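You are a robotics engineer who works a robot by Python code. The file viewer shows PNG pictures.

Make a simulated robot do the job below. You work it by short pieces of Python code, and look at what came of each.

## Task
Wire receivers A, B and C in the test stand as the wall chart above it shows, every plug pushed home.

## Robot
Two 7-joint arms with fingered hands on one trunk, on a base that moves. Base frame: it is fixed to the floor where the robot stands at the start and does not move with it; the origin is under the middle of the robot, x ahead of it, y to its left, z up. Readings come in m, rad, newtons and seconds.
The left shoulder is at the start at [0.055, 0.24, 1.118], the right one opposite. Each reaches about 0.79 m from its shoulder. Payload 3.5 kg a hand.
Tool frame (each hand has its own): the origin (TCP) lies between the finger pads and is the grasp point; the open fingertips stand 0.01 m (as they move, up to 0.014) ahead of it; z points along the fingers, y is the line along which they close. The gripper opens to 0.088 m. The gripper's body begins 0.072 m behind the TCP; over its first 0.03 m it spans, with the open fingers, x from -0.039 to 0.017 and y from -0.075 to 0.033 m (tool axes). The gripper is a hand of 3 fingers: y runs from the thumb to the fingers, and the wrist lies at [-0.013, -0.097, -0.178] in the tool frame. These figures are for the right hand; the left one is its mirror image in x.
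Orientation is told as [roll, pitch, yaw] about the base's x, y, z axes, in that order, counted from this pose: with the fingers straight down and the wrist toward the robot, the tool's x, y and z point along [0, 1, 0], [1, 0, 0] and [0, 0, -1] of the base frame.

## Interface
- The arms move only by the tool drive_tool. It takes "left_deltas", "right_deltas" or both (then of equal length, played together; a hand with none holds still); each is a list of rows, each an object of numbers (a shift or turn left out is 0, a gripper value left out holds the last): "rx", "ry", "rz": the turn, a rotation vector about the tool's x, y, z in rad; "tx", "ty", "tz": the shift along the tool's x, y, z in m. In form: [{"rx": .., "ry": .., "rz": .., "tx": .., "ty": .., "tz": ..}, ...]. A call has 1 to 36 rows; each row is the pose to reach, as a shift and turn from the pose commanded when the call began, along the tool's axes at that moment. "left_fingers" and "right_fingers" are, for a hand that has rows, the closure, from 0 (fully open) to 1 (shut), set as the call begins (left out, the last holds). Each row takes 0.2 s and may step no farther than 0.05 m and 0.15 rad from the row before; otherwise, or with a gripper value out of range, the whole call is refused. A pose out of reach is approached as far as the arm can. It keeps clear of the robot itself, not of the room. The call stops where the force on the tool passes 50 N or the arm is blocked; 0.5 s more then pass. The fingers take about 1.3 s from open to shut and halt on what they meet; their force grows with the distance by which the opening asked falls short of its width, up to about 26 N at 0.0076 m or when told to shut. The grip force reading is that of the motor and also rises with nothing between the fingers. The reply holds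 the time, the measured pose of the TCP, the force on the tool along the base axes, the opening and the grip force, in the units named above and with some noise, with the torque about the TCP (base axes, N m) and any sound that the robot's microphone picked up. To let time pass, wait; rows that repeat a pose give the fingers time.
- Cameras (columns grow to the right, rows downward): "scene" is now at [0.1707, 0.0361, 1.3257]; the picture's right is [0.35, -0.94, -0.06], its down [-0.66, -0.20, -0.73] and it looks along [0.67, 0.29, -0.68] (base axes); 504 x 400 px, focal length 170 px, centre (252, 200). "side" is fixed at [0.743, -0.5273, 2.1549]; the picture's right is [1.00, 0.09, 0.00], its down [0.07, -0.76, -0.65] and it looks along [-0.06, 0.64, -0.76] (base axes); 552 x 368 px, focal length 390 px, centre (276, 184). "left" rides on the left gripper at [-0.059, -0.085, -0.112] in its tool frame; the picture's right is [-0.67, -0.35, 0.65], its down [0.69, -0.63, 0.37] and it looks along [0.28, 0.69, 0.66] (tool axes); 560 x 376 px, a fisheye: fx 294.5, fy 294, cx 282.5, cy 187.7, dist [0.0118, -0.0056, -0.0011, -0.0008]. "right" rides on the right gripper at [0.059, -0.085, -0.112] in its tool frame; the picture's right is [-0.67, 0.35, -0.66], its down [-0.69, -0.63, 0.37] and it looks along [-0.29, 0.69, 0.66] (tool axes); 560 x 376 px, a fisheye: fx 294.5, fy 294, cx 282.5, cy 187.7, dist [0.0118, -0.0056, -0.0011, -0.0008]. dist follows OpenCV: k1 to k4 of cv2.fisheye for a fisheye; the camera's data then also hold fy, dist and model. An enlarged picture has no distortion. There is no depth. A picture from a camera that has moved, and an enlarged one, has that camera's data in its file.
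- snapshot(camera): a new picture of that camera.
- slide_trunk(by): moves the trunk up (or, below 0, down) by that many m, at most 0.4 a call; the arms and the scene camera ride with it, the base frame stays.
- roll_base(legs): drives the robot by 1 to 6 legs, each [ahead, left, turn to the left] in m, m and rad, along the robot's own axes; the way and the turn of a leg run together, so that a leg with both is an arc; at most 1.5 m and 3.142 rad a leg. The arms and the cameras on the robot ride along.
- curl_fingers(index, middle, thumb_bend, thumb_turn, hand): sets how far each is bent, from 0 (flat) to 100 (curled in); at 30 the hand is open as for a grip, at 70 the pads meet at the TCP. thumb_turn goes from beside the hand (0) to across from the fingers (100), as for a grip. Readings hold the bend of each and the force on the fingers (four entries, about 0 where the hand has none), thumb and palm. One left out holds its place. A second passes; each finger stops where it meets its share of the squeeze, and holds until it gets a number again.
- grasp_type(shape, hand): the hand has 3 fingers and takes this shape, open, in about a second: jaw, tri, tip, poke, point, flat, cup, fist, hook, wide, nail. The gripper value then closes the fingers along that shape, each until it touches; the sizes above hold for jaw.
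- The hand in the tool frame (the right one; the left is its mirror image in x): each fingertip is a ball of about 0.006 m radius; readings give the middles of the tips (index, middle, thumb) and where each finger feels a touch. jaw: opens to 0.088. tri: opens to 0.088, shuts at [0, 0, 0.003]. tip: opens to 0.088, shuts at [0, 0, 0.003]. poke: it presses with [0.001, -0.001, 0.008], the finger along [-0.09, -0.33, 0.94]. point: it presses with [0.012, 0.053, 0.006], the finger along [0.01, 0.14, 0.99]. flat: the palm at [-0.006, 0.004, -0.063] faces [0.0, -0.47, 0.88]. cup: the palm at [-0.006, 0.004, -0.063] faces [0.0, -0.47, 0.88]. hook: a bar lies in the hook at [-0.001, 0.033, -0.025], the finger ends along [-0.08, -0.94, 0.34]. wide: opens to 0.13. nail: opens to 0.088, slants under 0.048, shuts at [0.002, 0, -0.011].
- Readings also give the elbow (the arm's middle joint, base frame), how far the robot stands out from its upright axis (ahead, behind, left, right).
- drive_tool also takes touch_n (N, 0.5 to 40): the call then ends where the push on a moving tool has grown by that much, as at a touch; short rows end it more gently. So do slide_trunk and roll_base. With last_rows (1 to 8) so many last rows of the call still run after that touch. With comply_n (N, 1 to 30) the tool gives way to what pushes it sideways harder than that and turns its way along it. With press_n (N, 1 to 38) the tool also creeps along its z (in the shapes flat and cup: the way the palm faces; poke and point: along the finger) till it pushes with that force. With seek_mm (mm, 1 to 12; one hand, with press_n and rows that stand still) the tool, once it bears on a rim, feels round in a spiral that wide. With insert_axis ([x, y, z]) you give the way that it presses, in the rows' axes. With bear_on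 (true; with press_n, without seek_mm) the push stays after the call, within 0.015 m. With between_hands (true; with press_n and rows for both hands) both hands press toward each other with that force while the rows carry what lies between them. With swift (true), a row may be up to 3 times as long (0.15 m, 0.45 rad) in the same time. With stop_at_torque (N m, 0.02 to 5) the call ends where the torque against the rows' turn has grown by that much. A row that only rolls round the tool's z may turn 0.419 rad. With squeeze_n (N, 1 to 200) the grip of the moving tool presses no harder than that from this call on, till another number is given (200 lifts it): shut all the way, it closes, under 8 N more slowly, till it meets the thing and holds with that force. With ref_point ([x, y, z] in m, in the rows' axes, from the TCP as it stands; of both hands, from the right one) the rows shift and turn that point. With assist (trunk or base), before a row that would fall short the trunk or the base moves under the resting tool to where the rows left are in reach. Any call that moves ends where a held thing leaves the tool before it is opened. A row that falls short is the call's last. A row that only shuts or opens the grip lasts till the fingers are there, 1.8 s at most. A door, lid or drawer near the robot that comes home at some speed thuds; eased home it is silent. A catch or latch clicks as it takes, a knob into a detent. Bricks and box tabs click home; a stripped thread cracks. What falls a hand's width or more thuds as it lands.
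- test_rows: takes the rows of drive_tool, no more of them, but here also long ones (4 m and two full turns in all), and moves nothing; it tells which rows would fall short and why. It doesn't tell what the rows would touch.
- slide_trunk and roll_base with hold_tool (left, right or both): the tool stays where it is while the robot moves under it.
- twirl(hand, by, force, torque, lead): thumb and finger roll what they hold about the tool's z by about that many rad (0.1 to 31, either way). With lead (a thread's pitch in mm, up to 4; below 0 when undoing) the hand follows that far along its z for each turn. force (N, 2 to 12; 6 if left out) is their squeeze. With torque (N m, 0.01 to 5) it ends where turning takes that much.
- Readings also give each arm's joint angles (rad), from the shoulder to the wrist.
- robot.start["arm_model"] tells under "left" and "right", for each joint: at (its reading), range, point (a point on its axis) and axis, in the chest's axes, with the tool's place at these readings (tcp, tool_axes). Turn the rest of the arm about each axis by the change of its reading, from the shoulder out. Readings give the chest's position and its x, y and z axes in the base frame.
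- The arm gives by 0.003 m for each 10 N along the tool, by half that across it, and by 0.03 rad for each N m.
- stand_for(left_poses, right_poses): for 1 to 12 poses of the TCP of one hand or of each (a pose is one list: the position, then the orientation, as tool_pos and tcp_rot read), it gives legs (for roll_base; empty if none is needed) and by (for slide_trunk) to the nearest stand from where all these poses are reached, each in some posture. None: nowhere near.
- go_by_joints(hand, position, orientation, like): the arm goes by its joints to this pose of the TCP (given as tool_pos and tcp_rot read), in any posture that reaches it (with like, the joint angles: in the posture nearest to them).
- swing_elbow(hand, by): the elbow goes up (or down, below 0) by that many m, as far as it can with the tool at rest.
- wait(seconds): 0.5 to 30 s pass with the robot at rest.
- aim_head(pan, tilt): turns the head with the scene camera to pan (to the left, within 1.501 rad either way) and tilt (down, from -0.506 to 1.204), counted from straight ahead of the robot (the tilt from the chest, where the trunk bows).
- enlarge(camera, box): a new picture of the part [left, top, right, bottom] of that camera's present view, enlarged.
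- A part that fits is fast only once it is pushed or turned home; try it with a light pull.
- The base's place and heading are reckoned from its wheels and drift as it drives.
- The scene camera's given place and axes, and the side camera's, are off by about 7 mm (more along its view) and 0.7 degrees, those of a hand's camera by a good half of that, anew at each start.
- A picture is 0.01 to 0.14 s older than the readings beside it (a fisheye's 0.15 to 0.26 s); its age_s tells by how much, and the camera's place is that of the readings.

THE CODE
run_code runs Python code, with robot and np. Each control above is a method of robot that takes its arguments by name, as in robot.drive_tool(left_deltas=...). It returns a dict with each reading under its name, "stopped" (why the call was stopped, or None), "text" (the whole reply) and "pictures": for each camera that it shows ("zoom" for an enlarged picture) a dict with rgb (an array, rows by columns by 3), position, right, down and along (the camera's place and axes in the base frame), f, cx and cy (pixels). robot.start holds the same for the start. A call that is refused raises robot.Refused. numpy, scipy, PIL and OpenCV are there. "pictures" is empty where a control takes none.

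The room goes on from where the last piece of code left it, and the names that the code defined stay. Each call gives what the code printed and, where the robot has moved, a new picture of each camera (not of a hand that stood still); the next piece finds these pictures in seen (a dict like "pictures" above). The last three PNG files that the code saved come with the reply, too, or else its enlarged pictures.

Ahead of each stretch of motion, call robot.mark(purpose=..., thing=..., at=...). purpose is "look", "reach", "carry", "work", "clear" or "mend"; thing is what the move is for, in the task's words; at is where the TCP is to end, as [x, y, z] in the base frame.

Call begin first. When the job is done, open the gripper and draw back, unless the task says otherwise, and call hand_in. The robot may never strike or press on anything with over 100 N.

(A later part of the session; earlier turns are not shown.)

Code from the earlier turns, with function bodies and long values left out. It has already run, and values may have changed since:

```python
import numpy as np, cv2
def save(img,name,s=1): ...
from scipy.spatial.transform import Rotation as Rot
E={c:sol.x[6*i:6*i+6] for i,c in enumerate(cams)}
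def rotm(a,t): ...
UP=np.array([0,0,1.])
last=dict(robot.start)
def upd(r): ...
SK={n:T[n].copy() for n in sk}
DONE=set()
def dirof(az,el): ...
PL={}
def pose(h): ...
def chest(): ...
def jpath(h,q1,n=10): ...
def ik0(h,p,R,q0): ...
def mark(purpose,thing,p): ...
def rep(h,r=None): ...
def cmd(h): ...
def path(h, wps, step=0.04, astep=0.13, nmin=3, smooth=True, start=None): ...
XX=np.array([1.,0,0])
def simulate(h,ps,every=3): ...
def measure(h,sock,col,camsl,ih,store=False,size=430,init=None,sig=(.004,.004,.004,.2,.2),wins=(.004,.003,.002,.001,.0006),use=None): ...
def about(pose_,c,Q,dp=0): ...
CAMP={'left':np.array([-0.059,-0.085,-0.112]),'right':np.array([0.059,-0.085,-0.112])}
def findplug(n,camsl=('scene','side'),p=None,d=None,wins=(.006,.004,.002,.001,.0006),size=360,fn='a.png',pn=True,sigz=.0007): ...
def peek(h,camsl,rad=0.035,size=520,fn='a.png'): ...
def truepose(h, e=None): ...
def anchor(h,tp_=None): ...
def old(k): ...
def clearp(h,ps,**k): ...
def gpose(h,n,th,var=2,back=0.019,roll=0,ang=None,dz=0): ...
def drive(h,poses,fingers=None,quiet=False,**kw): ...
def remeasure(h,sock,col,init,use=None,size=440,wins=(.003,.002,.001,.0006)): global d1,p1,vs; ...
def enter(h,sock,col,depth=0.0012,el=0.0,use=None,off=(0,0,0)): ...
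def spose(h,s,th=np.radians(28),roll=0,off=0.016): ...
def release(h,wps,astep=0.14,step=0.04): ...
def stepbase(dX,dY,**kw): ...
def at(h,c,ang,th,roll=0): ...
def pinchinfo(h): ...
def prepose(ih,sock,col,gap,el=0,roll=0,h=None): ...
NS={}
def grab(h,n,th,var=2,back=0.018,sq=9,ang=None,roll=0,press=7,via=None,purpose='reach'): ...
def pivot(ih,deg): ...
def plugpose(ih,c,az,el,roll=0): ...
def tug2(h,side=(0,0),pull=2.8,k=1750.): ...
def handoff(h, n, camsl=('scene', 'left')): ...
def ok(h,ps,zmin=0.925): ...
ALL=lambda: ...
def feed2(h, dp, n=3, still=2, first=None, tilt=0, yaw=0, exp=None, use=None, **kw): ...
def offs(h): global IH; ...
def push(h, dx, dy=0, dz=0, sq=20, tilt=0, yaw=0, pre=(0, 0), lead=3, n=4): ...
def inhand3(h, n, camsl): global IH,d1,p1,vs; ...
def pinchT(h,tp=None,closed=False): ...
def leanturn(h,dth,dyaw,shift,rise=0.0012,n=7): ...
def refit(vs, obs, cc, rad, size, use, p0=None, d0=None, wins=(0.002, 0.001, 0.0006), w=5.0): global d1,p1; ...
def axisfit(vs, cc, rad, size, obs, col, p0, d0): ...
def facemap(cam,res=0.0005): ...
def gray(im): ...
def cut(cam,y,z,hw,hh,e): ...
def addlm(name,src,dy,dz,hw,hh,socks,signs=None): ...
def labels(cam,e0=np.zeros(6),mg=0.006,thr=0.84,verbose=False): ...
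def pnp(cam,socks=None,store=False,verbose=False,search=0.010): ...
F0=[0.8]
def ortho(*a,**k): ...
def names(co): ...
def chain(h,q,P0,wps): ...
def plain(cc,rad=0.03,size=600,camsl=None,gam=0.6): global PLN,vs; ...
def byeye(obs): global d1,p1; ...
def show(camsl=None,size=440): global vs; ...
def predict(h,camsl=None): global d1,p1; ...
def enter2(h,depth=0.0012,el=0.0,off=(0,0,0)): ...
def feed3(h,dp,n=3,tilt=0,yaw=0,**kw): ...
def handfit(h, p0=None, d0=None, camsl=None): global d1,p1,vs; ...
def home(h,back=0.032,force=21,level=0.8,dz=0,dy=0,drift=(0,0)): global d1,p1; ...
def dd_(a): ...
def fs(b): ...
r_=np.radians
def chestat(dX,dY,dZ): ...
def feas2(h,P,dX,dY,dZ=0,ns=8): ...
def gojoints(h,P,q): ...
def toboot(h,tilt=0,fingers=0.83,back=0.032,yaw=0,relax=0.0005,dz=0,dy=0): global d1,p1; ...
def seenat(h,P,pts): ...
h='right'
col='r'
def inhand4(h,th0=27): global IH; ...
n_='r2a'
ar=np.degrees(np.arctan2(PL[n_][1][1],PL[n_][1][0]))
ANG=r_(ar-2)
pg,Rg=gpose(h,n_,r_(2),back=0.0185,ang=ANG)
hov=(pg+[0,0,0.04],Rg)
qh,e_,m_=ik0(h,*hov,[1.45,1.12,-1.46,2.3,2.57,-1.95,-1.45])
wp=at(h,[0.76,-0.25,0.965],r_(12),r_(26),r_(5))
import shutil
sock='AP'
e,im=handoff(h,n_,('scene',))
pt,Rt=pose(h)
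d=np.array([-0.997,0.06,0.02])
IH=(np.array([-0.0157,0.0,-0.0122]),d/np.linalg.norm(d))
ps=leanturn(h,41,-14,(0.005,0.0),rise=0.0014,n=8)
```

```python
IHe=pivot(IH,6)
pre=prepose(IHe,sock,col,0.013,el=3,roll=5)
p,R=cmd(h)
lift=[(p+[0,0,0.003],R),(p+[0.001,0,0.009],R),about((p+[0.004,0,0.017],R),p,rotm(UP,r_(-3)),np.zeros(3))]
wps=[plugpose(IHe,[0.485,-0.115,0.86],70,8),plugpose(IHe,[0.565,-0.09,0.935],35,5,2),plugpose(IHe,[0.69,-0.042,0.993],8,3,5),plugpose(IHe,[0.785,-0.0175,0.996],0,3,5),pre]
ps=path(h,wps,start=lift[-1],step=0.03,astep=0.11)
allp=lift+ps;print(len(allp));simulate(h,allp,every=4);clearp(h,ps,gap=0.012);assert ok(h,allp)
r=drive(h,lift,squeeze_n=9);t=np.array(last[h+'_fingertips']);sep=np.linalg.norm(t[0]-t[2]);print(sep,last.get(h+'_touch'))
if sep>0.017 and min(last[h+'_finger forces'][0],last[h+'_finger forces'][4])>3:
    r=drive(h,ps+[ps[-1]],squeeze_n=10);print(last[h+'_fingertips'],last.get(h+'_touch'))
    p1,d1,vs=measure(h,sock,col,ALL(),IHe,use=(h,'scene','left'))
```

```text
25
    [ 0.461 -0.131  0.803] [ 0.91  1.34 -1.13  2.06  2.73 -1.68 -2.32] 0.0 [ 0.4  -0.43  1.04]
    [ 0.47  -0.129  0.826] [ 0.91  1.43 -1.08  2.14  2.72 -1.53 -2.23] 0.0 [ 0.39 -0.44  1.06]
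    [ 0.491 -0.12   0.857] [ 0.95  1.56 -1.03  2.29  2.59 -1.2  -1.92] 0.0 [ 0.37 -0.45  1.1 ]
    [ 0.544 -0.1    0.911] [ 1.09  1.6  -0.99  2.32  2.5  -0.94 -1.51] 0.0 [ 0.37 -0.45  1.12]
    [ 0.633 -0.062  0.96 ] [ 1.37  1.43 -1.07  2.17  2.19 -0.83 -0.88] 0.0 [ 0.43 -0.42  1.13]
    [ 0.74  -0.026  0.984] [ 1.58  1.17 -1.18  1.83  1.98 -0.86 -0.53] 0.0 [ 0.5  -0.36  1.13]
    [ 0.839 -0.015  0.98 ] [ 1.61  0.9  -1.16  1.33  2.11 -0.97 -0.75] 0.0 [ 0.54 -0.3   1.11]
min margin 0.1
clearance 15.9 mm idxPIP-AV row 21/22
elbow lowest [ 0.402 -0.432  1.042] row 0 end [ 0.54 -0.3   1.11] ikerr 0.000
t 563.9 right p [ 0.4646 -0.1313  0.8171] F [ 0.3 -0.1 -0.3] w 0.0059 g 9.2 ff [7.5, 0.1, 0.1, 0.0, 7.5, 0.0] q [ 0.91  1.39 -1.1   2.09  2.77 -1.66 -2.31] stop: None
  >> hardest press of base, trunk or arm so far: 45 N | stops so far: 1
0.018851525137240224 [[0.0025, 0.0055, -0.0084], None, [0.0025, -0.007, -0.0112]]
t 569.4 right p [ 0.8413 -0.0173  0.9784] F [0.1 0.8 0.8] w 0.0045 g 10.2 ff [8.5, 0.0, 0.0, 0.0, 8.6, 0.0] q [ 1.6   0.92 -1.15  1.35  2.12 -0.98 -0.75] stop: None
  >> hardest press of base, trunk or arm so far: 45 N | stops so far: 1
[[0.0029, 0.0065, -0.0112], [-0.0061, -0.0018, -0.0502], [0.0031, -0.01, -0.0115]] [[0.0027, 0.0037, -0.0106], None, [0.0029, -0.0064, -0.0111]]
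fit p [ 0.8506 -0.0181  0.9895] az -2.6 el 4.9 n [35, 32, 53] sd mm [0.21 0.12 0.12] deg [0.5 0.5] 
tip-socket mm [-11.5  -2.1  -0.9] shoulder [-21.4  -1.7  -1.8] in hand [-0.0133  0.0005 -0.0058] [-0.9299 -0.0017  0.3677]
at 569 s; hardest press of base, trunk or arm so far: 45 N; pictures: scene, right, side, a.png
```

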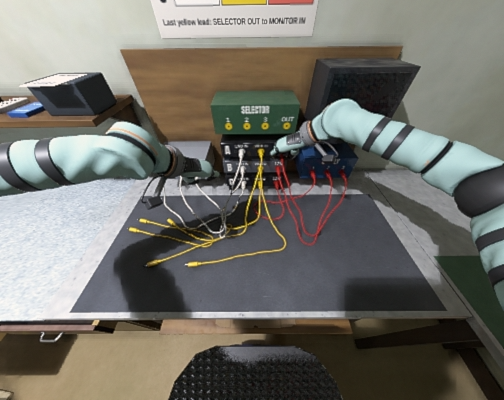

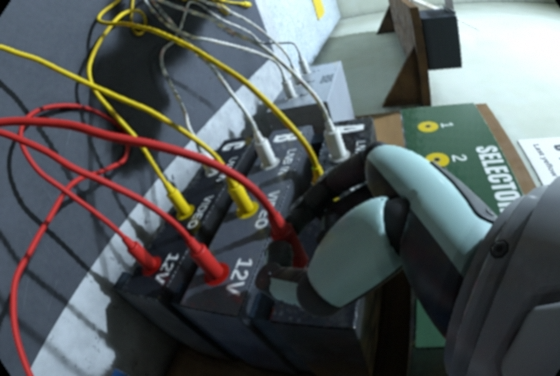

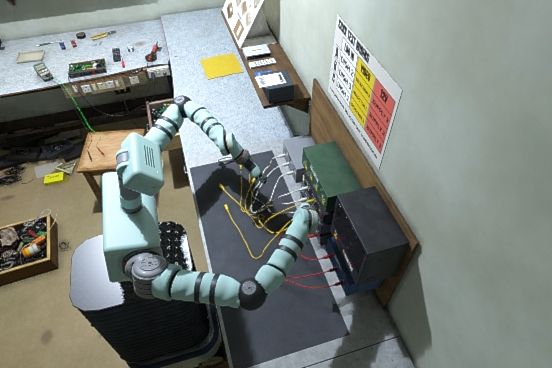

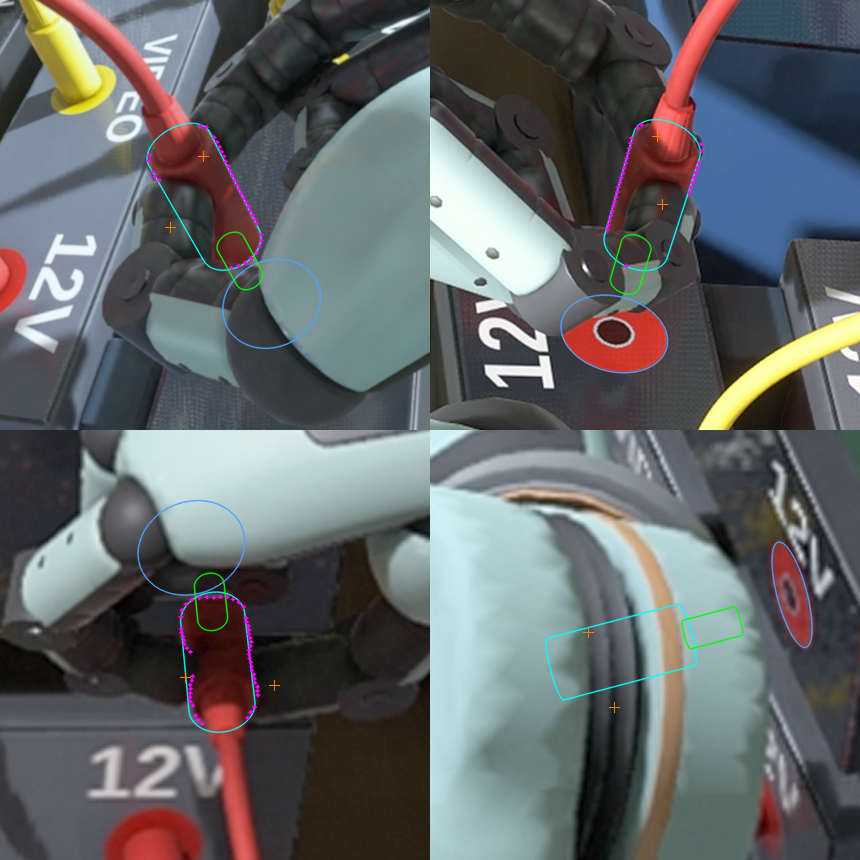

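```python
offs(h)
enter(h,sock,col,depth=0.002,el=2.5,use=(h,'scene','left'))
```

```text
pinch 16.6 mm behind shoulder; axis-pinch [-0.2 -0.1 -0.6] theta 21.6 yaw -0.3
axis-pinch (table) [-0.1 -0.1  0.6] pinch-socket [-37.9  -0.8  -3.8]
clearance 7.3 mm midPIP-rec row 0/1
t 571.3 right p [ 0.8545 -0.0139  0.9787] F [-0.9  0.4 -0.7] w 0.004 g 10.0 ff [8.2, 0.1, 0.1, 0.1, 8.3, 0.1] q [ 1.62  0.84 -1.12  1.19  2.22 -1.09 -0.83] stop: None
  >> hardest press of base, trunk or arm so far: 45 N | stops so far: 1
[[0.0033, 0.006, -0.0114], [-0.0078, -0.0018, -0.0501], [0.0023, -0.0095, -0.011]] [[0.0019, 0.0032, -0.0108], None, [0.0028, -0.0084, -0.01]]
fit p [ 0.8626 -0.0165  0.991 ] az -2.9 el 5.0 n [35, 22, 54] sd mm [0.21 0.15 0.17] deg [0.5 0.6] 
tip-socket mm [ 0.6 -0.6  0.6] shoulder [-9.4 -0.1 -0.3] in hand [-0.0125 -0.0016 -0.008 ] [-0.9452 -0.0412  0.3239]
at 571 s; hardest press of base, trunk or arm so far: 45 N; pictures: scene, right, side, a.png
```

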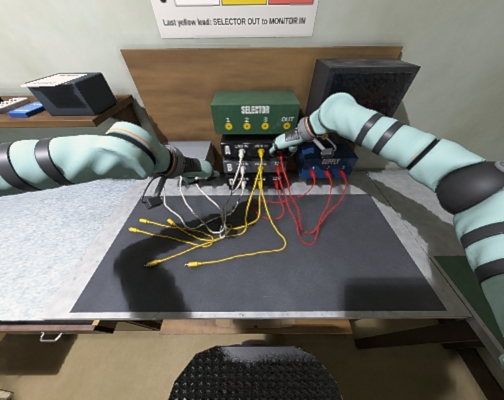

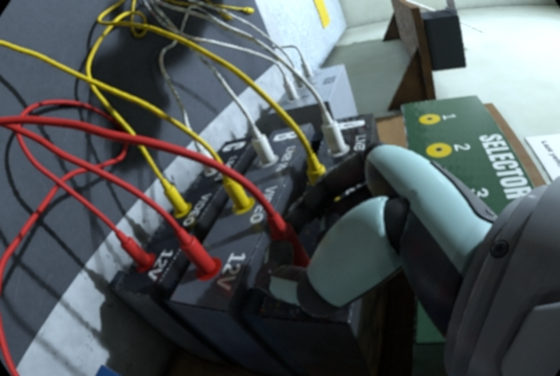

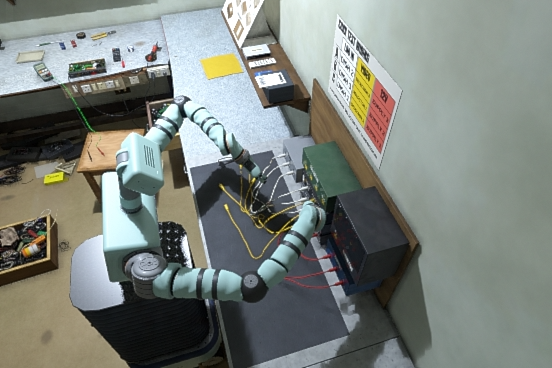

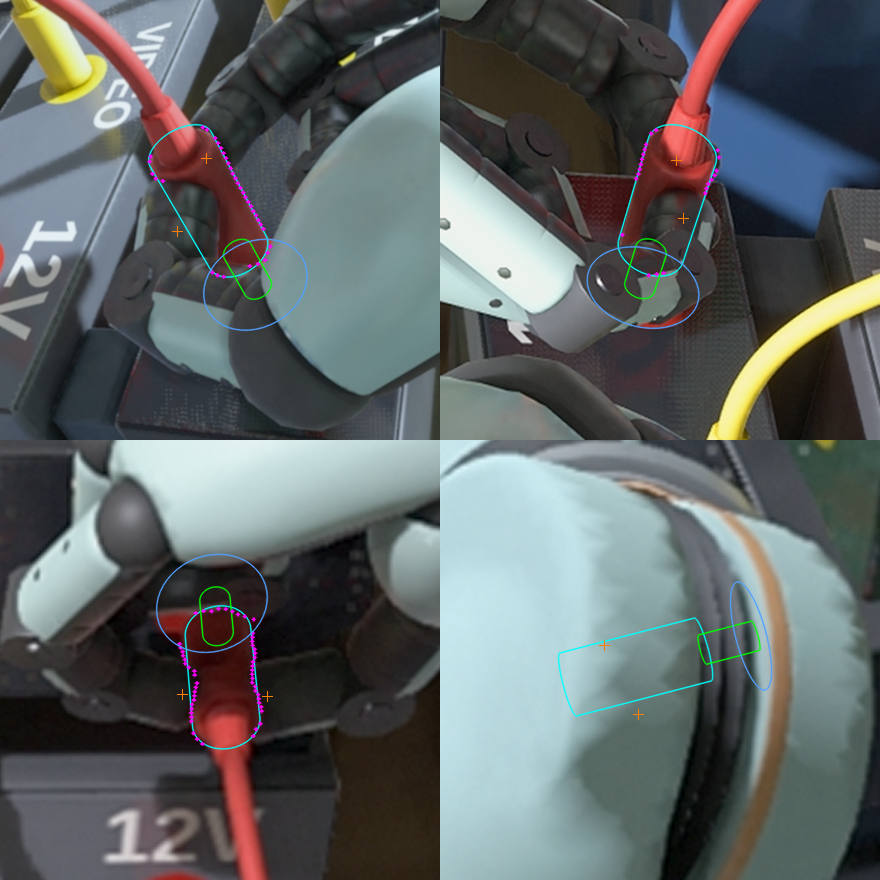

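```python
F0[0]=1
r=feed2(h,[0.0065,-0.0016,0.0014],n=4,tilt=2,yaw=1.5,first=(0.0003,-0.0002),use=(h,'scene','left'))
print('deflection',np.round((pose(h)[0]-cmd(h)[0])*1000,1))
```

```text
clear (np.float64(0.00828610214030457), 'midPIP', 'rec')
t 572.8 right p [ 0.858  -0.0157  0.9816] F [-7.   0.9 -1.7] w 0.004 g 9.8 ff [8.9, 0.0, 0.0, 0.0, 8.7, 0.0] q [ 1.6   0.83 -1.1   1.16  2.23 -1.1  -0.9 ] stop: None
  >> hardest press of base, trunk or arm so far: 45 N | stops so far: 1
[[0.0033, 0.006, -0.0114], [-0.0078, -0.0018, -0.0501], [0.0026, -0.009, -0.0125]] [[0.0023, 0.0028, -0.0106], None, [0.003, -0.0081, -0.0116]]
fit p [ 0.8664 -0.0166  0.9918] az 2.2 el -0.0 n [29, 24, 58] sd mm [0.2  0.15 0.12] deg [0.5 0.4] 
tip-socket mm [4.4 0.2 0.6] shoulder [-5.6 -0.2  0.6] in hand [-0.012  -0.0003 -0.0055] [-0.8965  0.0079  0.4429]
deflection [-1.1 -0.3 -1.3]
at 573 s; hardest press of base, trunk or arm so far: 45 N; pictures: scene, right, side, a.png
```

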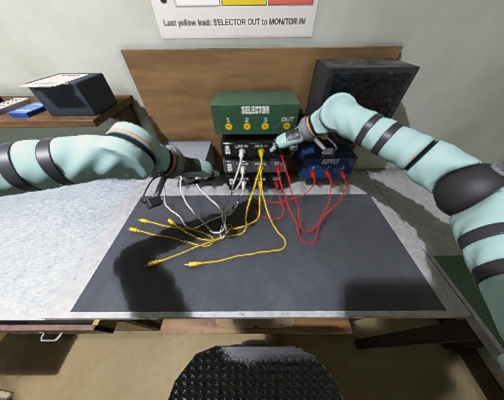

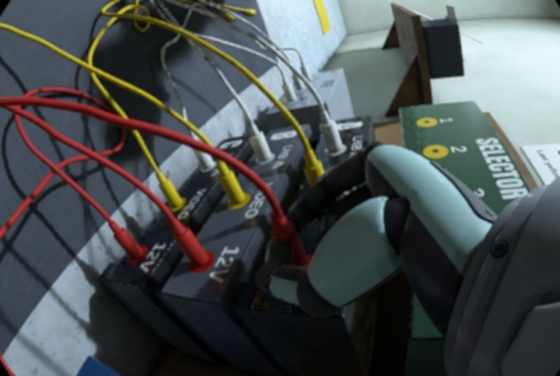

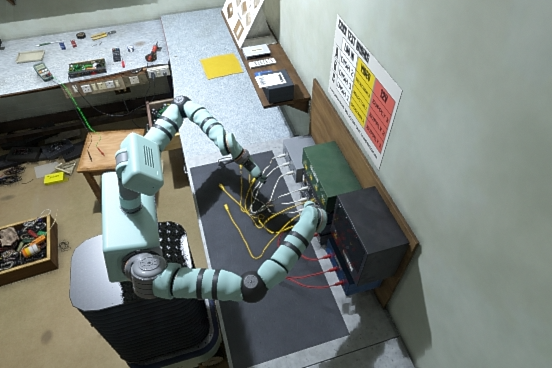

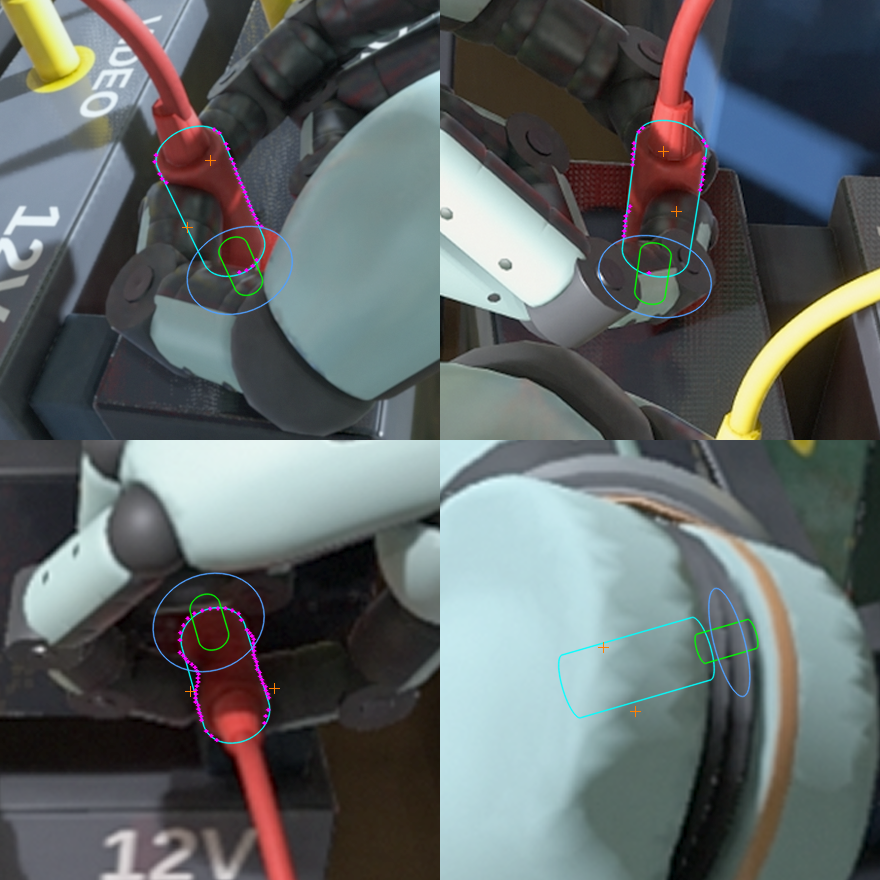

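```python
toboot(h,tilt=2,fingers=0.83,back=0.0305,dz=-0.0018)
remeasure(h,sock,col,(p1,dirof(0,r_(3))),(h,'scene','left'))
```

```text
move [-19.5  -1.    0. ]
clearance 11.0 mm midPIP-rec row 0/7
t 574.6 right p [ 0.8417 -0.017   0.9808] F [ 0.1 -0.4 -0.2] w 0.0157 g 0.0 ff [0.0, 0.0, 0.0, 0.1, 0.1, 0.0] q [ 1.58  0.9  -1.1   1.32  2.15 -1.02 -0.84] stop: None
  >> hardest press of base, trunk or arm so far: 45 N | stops so far: 1
fit p [ 0.8668 -0.0157  0.9914] az 4.8 el 0.9 n [25, 17, 25] sd mm [0.22 0.24 0.22] deg [0.8 0.7] 
tip-socket mm [4.7 1.6 0.2] shoulder [-5.2  0.7  0.1] in hand [-0.027   0.0013  0.0026] [-0.8861  0.0494  0.4609]
at 575 s; hardest press of base, trunk or arm so far: 45 N; pictures: scene, right, side, a.png
```

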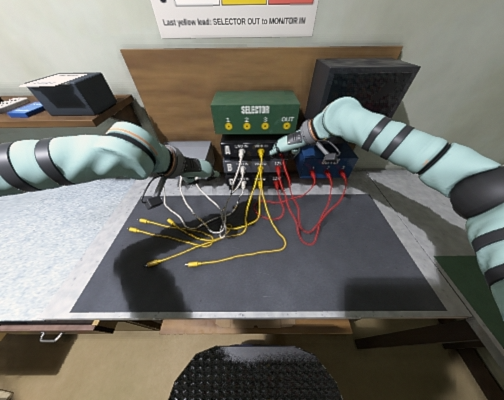

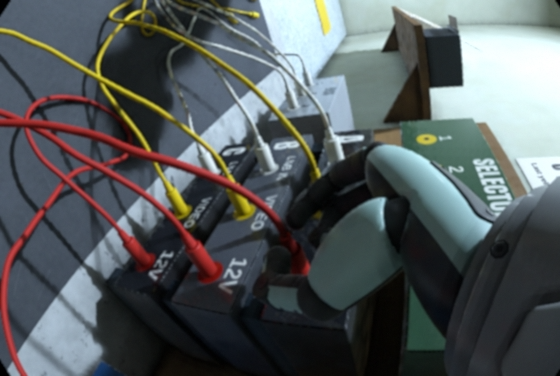

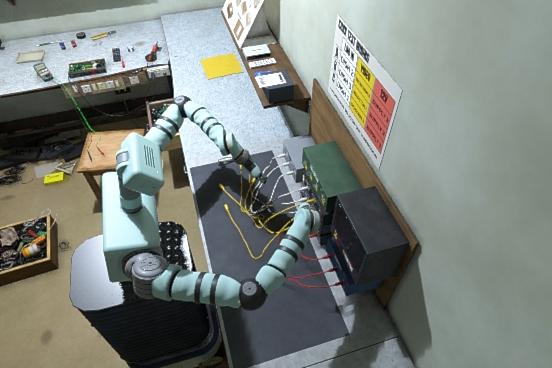

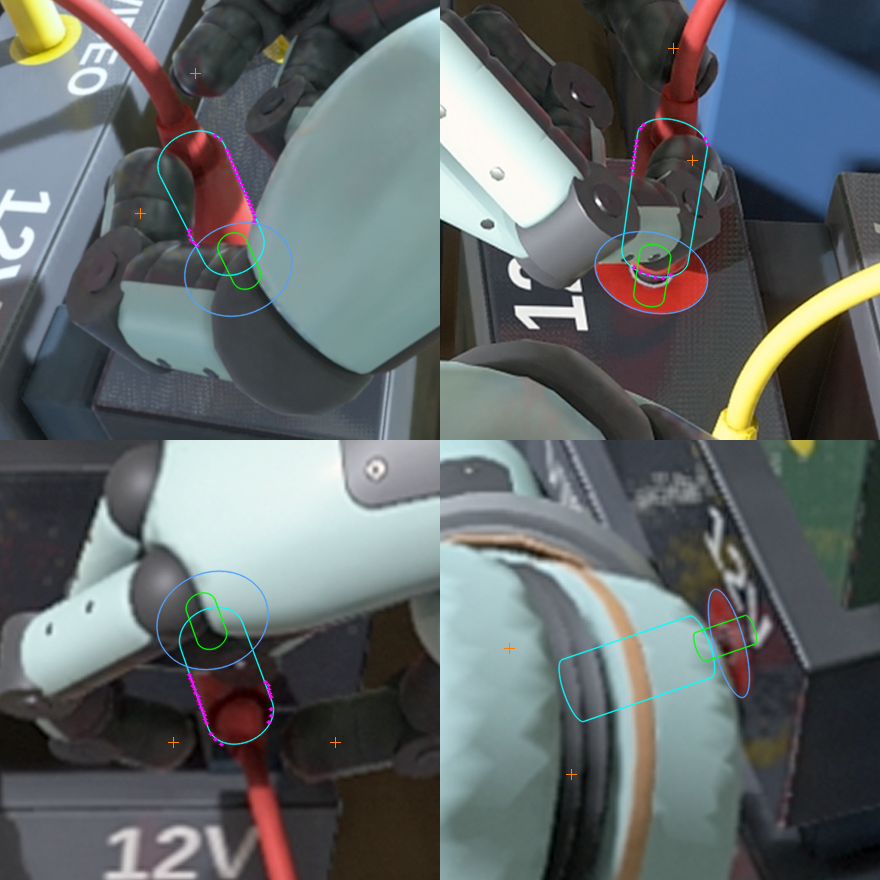

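```python
p1=SK[sock]+[-0.0054,-0.0003,0.0];d1=dirof(r_(2.5),r_(1.5))
r=home(h,force=16,level=0.5)
```

```text
centre [-0.6 -0.1  0.6] push 15.0 level [0.  0.7 0.4]
t 576.4 right p [ 0.8414 -0.0169  0.981 ] F [ 0.6 -0.6  0.1] w 0.0019 g 3.3 ff [3.4, 0.0, 0.0, 0.1, 3.6, 0.0] q [ 1.58  0.91 -1.1   1.32  2.15 -1.02 -0.84] stop: None
  >> hardest press of base, trunk or arm so far: 45 N | stops so far: 1
[[ 0.0033  0.0059 -0.0108]
 [ 0.0023 -0.0094 -0.0106]] [[0.0012, 0.0018, -0.0079], None, [0.0012, -0.0053, -0.0074]]
clearance 14.2 mm midPIP-rec row 5/7
t 577.9 right p [ 0.8492 -0.0152  0.9822] F [-16.6   0.3   0.9] w 0.0026 g 7.5 ff [21.0, 0.1, 0.1, 0.1, 11.5, 0.0] q [ 1.59  0.86 -1.09  1.24  2.18 -1.06 -0.88] stop: None
  >> heard: snap | hardest press of base, trunk or arm so far: 45 N | stops so far: 1
[[0.0035, 0.0055, -0.0108], [-0.0073, -0.0018, -0.0489], [0.0027, -0.01, -0.0115]] [[0.0, 0.0029, -0.0051], None, [0.0015, -0.0064, -0.0076]]
tip-socket mm [9.7 0.  0. ] az 0.0 el 0.0
at 578 s; hardest press of base, trunk or arm so far: 45 N; pictures: scene, right, side, a.png
```

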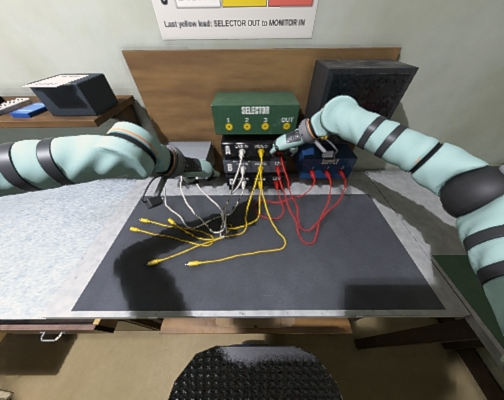

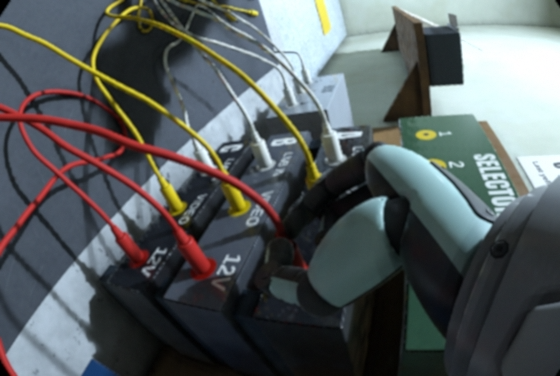

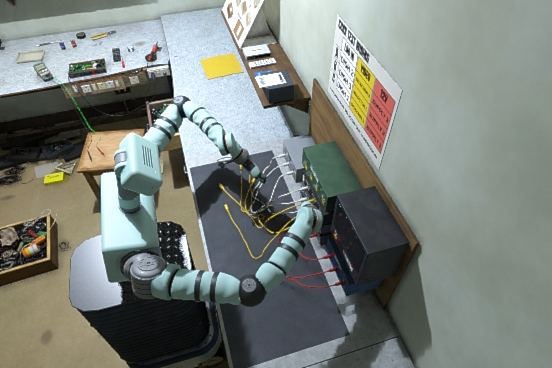

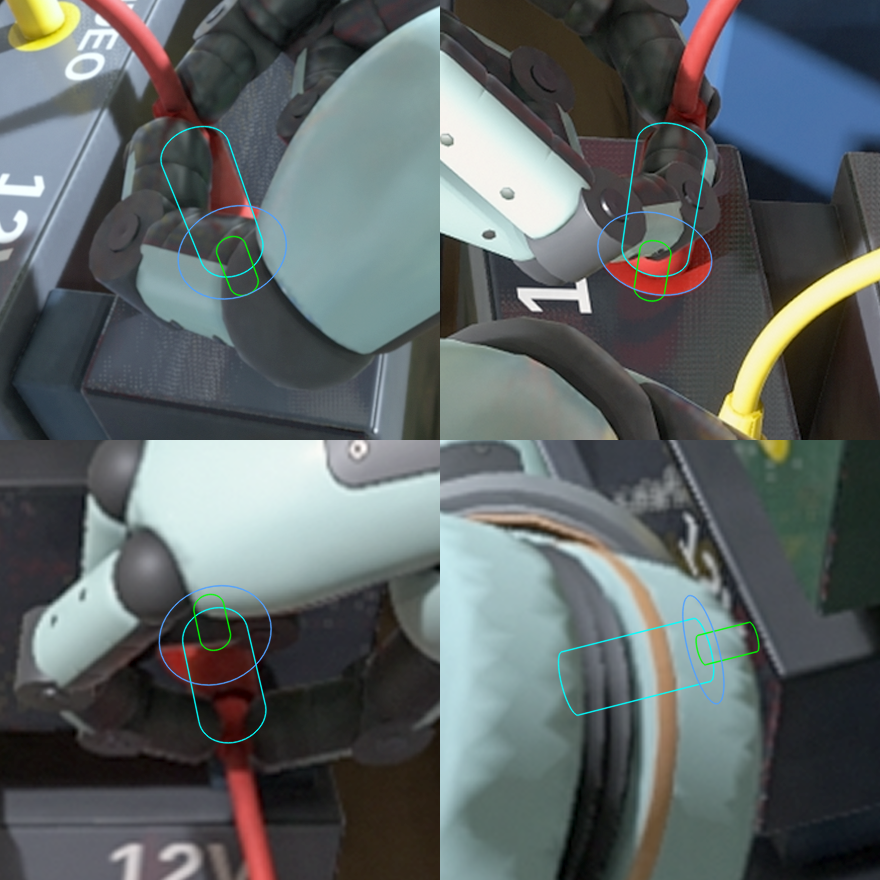

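```python
F=tug2(h,(0,0),pull=2.5,k=1950.);print(F);print(last[h+'_fingertips'])
show()
im=findplug('y1a',('scene','side'),fn=None);im=findplug('y2a',('scene','side'),fn=None);im=findplug('y4a',('scene','side'),fn=None)
st=[(0,0,0.05),(0,-0.04,0.05),(-0.04,-0.03,0),(-0.02,-0.04,0.04),(0,-0.04,0.09),(0,0.18,0)]
print(st)
T=[('left','y1a',3,None),('left','y1a',40,None),('left','y4a',3,None),('left','y4a',40,None),('left','y2a',3,None),('left','y2a',40,None),('right','y2a',3,None),('right','y2a',40,None),('left','y3a',40,None)]
for hh,n,th,a in T:
    P=gpose(hh,n,r_(th));print('%-5s %s %2d'%(hh,n,th),'  '.join(fs(feas2(hh,P,*s)) for s in st))
for hh,s_ in [('left','S1'),('left','S2'),('left','S3'),('left','SO'),('right','S1'),('right','S3'),('right','SO'),('right','MI')]:
    P=spose(hh,s_,th=r_(22));print('%-5s %-6s'%(hh,s_),'  '.join(fs(feas2(hh,P,*s)) for s in st))
```

```text
t 579.3 right p [ 0.8468 -0.0176  0.981 ] F [ 2.9 -0.9 -0.4] w 0.0008 g 8.3 ff [6.3, 0.0, 0.0, 0.0, 6.8, 0.0] q [ 1.6   0.9  -1.13  1.3   2.18 -1.02 -0.86] stop: None
  >> hardest press of base, trunk or arm so far: 45 N | stops so far: 1
[ 2.8669 -0.9333 -0.4   ]
[[0.0029, 0.0046, -0.0099], [-0.0073, -0.0018, -0.0489], [0.0018, -0.0087, -0.0103]]
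tip-socket mm [9.7 0.  0. ] az 0.0 el 0.0
fit p [0.5613 0.3865 0.8082] az 108.4 el -0.2 n [56, 56] sd mm [0.16 0.26 0.36] deg [0.6 0.5] 
fit p [0.5603 0.2665 0.8084] az 95.6 el -0.3 n [56, 56] sd mm [0.11 0.16 0.26] deg [0.4 0.5] 
fit p [0.7217 0.3785 0.8087] az 53.8 el -0.2 n [56, 51] sd mm [0.17 0.19 0.21] deg [0.4 0.5] 
[(0, 0, 0.05), (0, -0.04, 0.05), (-0.04, -0.03, 0), (-0.02, -0.04, 0.04), (0, -0.04, 0.09), (0, 0.18, 0)]
left  y1a  3 0.22/ --   0.25/ --   0.18/ --   0.27/ --   0.41/ --    -- /0.09
left  y1a 40 0.37/0.11  0.35/0.02  0.29/0.06  0.38/0.03  0.55/0.04  0.22/0.41
left  y4a  3 0.87/0.26  0.93/0.40  0.89/0.28  0.98/0.47  1.12/0.59  0.61/0.31
left  y4a 40 0.62/ --   0.64/ --   0.58/ --   0.68/ --   0.83/ --   0.52/ -- 
left  y2a  3 0.19/ --   0.18/ --   0.10/ --   0.20/ --   0.35/ --   0.07/0.26
left  y2a 40 0.23/0.19  0.27/0.12  0.31/0.21  0.35/0.14  0.24/0.10  0.37/0.35
right y2a  3  -- / --    -- / --    -- / --    -- / --    -- / --   0.28/0.86
right y2a 40 0.27/0.38   -- / --   0.23/0.30   -- / --    -- / --   0.33/0.90
left  y3a 40 0.63/ --   0.69/ --   0.62/ --   0.72/ --   0.87/ --   0.38/ -- 
left  S1     0.79/0.80  0.82/0.83  0.48/0.48  0.62/0.63  0.63/0.64   -- / -- 
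left  S2     0.69/0.70  0.77/0.78  0.33/0.34  0.55/0.56  0.56/0.56   -- / -- 
left  S3     0.47/0.48  0.65/0.65   -- / --   0.31/0.32  0.33/0.33   -- / -- 
left  SO      -- / --   0.16/0.17   -- / --    -- / --    -- / --    -- / -- 
right S1      -- / --    -- / --    -- / --    -- / --    -- / --   0.87/0.93
right S3     0.67/0.68  0.54/0.55   -- / --    -- / --    -- / --   0.72/0.88
right SO     0.77/0.78  0.72/0.73  0.26/0.27  0.47/0.48  0.48/0.49  0.66/0.75
right MI     0.74/0.76  0.80/0.81  0.49/0.50  0.60/0.61  0.56/0.57   -- / --
at 579 s; hardest press of base, trunk or arm so far: 45 N; pictures: scene, side, a.png
```

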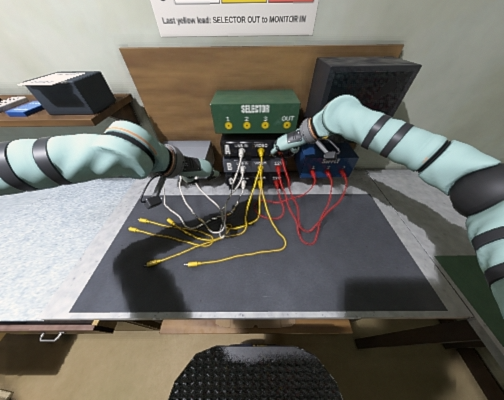

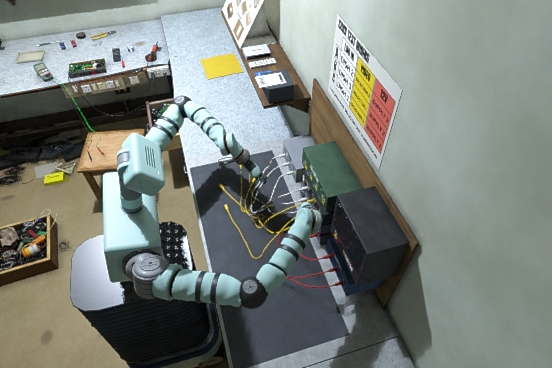

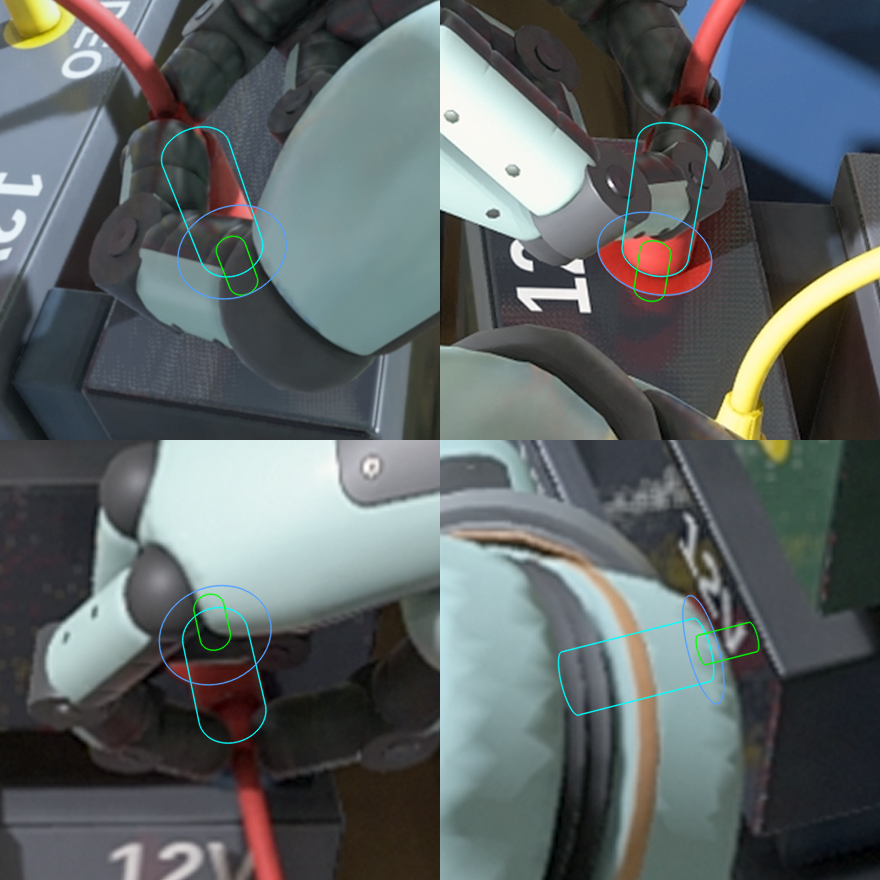

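```python
DONE.add('AP')
sh=np.array([0,-0.04,0.05])
for c,a,th in [([0.74,-0.16,1.02],-15,30),([0.74,-0.16,1.02],-25,30),([0.76,-0.18,1.03],-15,30),([0.76,-0.18,1.03],-5,30)]:
    P=at('right',np.array(c)+sh,r_(a),r_(th));print(c,a,th,seenat('right',P,[SK[s]-XX*0.015 for s in('S1','S3','SO')]),np.round(P[0]+P[1]@CAMP['right'],2))
wp=at('right',[0.745,-0.16,1.025],r_(-20),r_(30))
p,R=cmd('right')
ps=release('right',[(p+[-0.06,-0.03,0.05],R),wp]);clearp('right',ps[2:],gap=0.02,skip=('AP',));assert ok('right',ps)
mark('clear','red lead plug in receiver A 12V',wp[0])
r=drive('right',ps,fingers=0.8,squeeze_n=200)
h='left';n_='y1a';col='y';sock='S3'
pg,Rg=gpose(h,n_,r_(3),back=0.0185);mark('reach','yellow lead plug',pg)
r=upd(robot.slide_trunk(by=0.05));print(r['stopped'],chest())
r=stepbase(0,-0.04);rep('left');rep('right');print(chest()[0])
plain(SK['AP']-XX*0.015,rad=0.05,camsl=('scene','left','side'),size=450)
```

```text
[0.74, -0.16, 1.02] -15 30 [(374, 62, 0.47), (370, 106, 0.38), (366, 143, 0.33)] [ 0.62 -0.26  1.13]
[0.74, -0.16, 1.02] -25 30 [(367, 22, 0.46), (366, 70, 0.37), (363, 111, 0.32)] [ 0.61 -0.23  1.13]
[0.76, -0.18, 1.03] -15 30 [(366, 45, 0.48), (361, 85, 0.39), (356, 118, 0.34)] [ 0.64 -0.28  1.14]
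[0.76, -0.18, 1.03] -5 30 [(372, 85, 0.49), (365, 120, 0.4), (359, 150, 0.34)] [ 0.65 -0.3   1.14]
clearance 30.7 mm idxPIP-AV row 0/7
elbow lowest [ 0.545 -0.298  1.11 ] row 0 end [ 0.43 -0.41  1.17] ikerr 0.000
t 582.4 right p [ 0.7524 -0.1643  1.0134] F [-0.  -0.3  0.4] w 0.018 g 0.1 ff [0.0, 0.0, 0.0, 0.1, 0.1, 0.0] q [ 1.61  1.49 -1.2   1.92  1.88 -0.93 -0.29] stop: None
  >> hardest press of base, trunk or arm so far: 45 N | stops so far: 1
None (array([0.1948, 0.0743, 1.1494]), array([[ 0.9898,  0.0078,  0.142 ],
       [-0.0077,  1.    , -0.0014],
       [-0.142 ,  0.0003,  0.9899]]))
base None 585.0
TF [0.4144 0.0032 0.0049] -> [0.4081 0.0013 0.0096] [5, 1, 3] 1.4786043992923474
base in table frame [0.1762 0.0319 0.    ] -0.0011247658159664886
t 585.0 left p [0.7151 0.1677 1.0431] F [-0.6 -0.4 -0.5] w 0.0188 g 0.1 ff [0.0, 0.0, 0.0, 0.0, 0.0, 0.1] q [ 1.43  1.21 -1.06  2.06  1.47 -1.12  0.21] stop: None
t 585.0 right p [ 0.7541 -0.2062  1.0628] F [ 0.5 -0.6  0. ] w 0.018 g 0.0 ff [0.1, 0.0, 0.0, 0.1, 0.1, 0.0] q [ 1.29  1.33 -0.87  1.82  1.83 -1.11 -0.28] stop: None
[0.1942 0.0281 1.1493]
['scene', 'left', 'side']
at 585 s; hardest press of base, trunk or arm so far: 45 N; pictures: scene, right, left, side, a.png
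```

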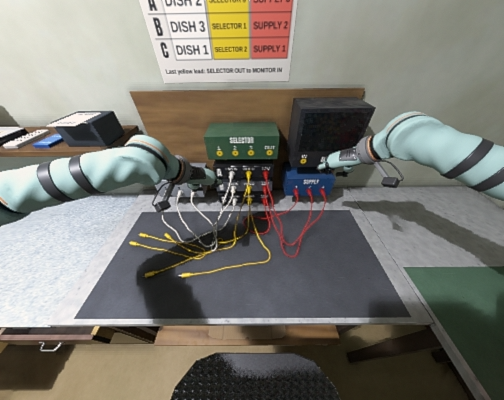

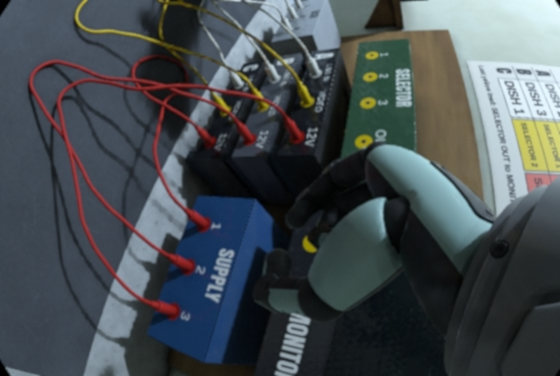

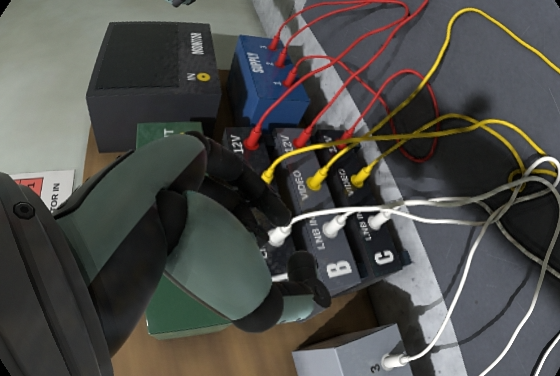

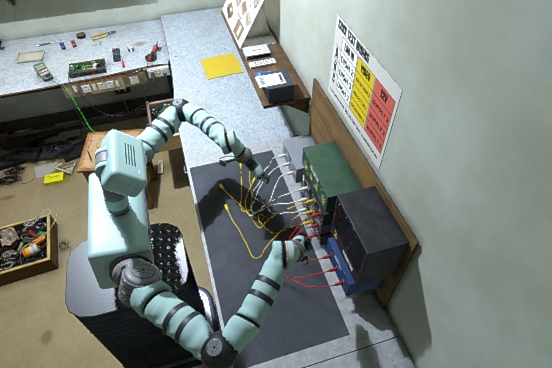

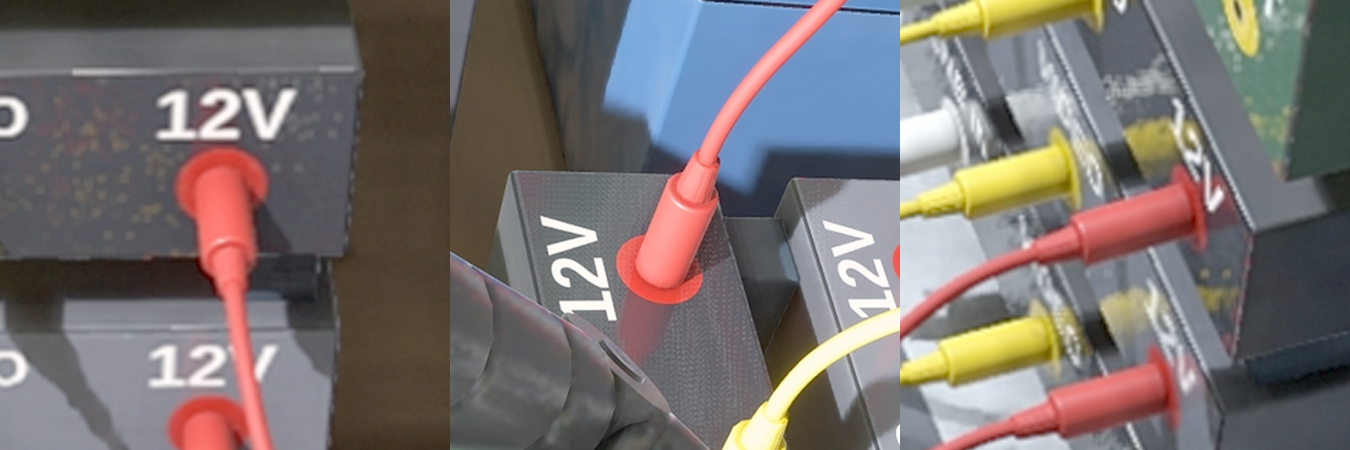

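```python
for hh in('left','right'):
    pt,Rt=truepose(hh);pm,Rm=pose(hh);print(hh,np.round((pt-pm)*1000,1),np.degrees(Rot.from_matrix(Rt@Rm.T).as_rotvec()))
print(pnp('scene'),E['scene'])
```

```text
left [ 1.2  6.7 -0.6] [-0.3124 -0.2562 -0.4115]
right [-0.6  7.3  2.4] [-0.4091 -0.1007 -0.0581]
[-0.0024 -0.0003 -0.     -0.      0.0033  0.0027] [-0.0039  0.0038 -0.0151  0.0073 -0.0089  0.0035]
at 585 s; hardest press of base, trunk or arm so far: 45 N; pictures: 15720_zoom.png, 15721_zoom.png, 15722_zoom.png
```

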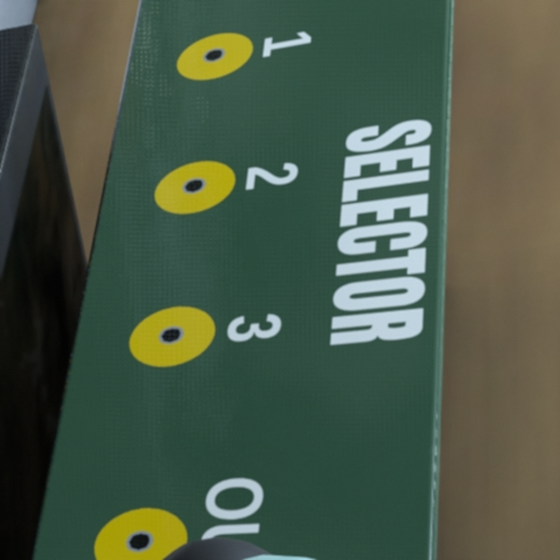

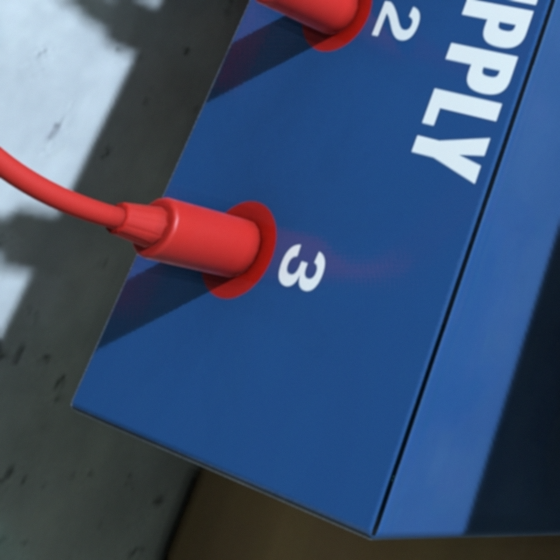

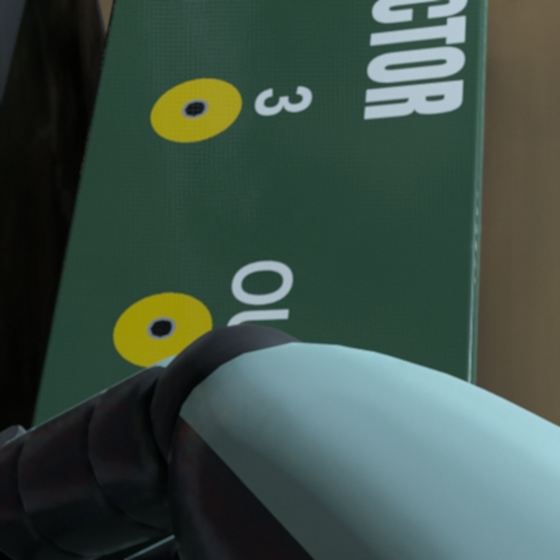

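```python
PL0={k:PL[k] for k in('y1a','y2a','y4a','y3a','y3b')}
for n in('y1a','y2a','y4a'):
    findplug(n,('scene',),fn=None,sigz=1e-5);print(n,'scene-old',np.round((PL[n][0]-PL0[n][0])*1000,1));PL[n]=PL0[n]
    findplug(n,('side',),fn=None,sigz=1e-5);print(n,'side-old',np.round((PL[n][0]-PL0[n][0])*1000,1));PL[n]=PL0[n]
print(NS,last['head pan, tilt'],last['robot x, y, heading'],chest())
peek('left',('scene','side'),rad=0.04,size=450,fn='a.png');peek('right',('scene','side'),rad=0.04,size=450,fn='b.png')
```

```text
fit p [0.5615 0.3868 0.8073] az 108.3 el -0.2 n [56] sd mm [0.16 0.14 0.01] deg [0.8 0.6] 
y1a scene-old [ 0.1  0.3 -0.9]
fit p [0.5611 0.3868 0.8073] az 109.1 el -0.2 n [56] sd mm [0.16 0.2  0.01] deg [0.7 0.6] 
y1a side-old [-0.2  0.4 -0.9]
fit p [0.5608 0.2669 0.8073] az 94.8 el -0.4 n [56] sd mm [0.14 0.13 0.01] deg [0.6 0.6] 
y2a scene-old [ 0.5  0.4 -1.1]
fit p [0.5601 0.2675 0.8073] az 96.3 el -0.4 n [56] sd mm [0.14 0.17 0.01] deg [0.5 0.6] 
y2a side-old [-0.1  1.  -1.1]
fit p [0.7226 0.3794 0.8073] az 53.4 el -0.3 n [56] sd mm [0.15 0.17 0.01] deg [0.5 0.6] 
y4a scene-old [ 0.9  0.9 -1.4]
fit p [0.7221 0.38   0.8073] az 54.3 el -0.1 n [56] sd mm [0.15 0.17 0.01] deg [0.6 0.6] 
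y4a side-old [ 0.4  1.5 -1.4]
{'right': 25, 'left': 14, 'scene': 20, 'side': 12} [-0.002, 0.62] [0.1503, 0.1088, 0.407] (array([0.1942, 0.0281, 1.1493]), array([[ 0.99  ,  0.001 ,  0.1413],
       [-0.0005,  1.    , -0.003 ],
       [-0.1413,  0.0029,  0.99  ]]))
at 585 s; hardest press of base, trunk or arm so far: 45 N; pictures: a.png, b.png
```

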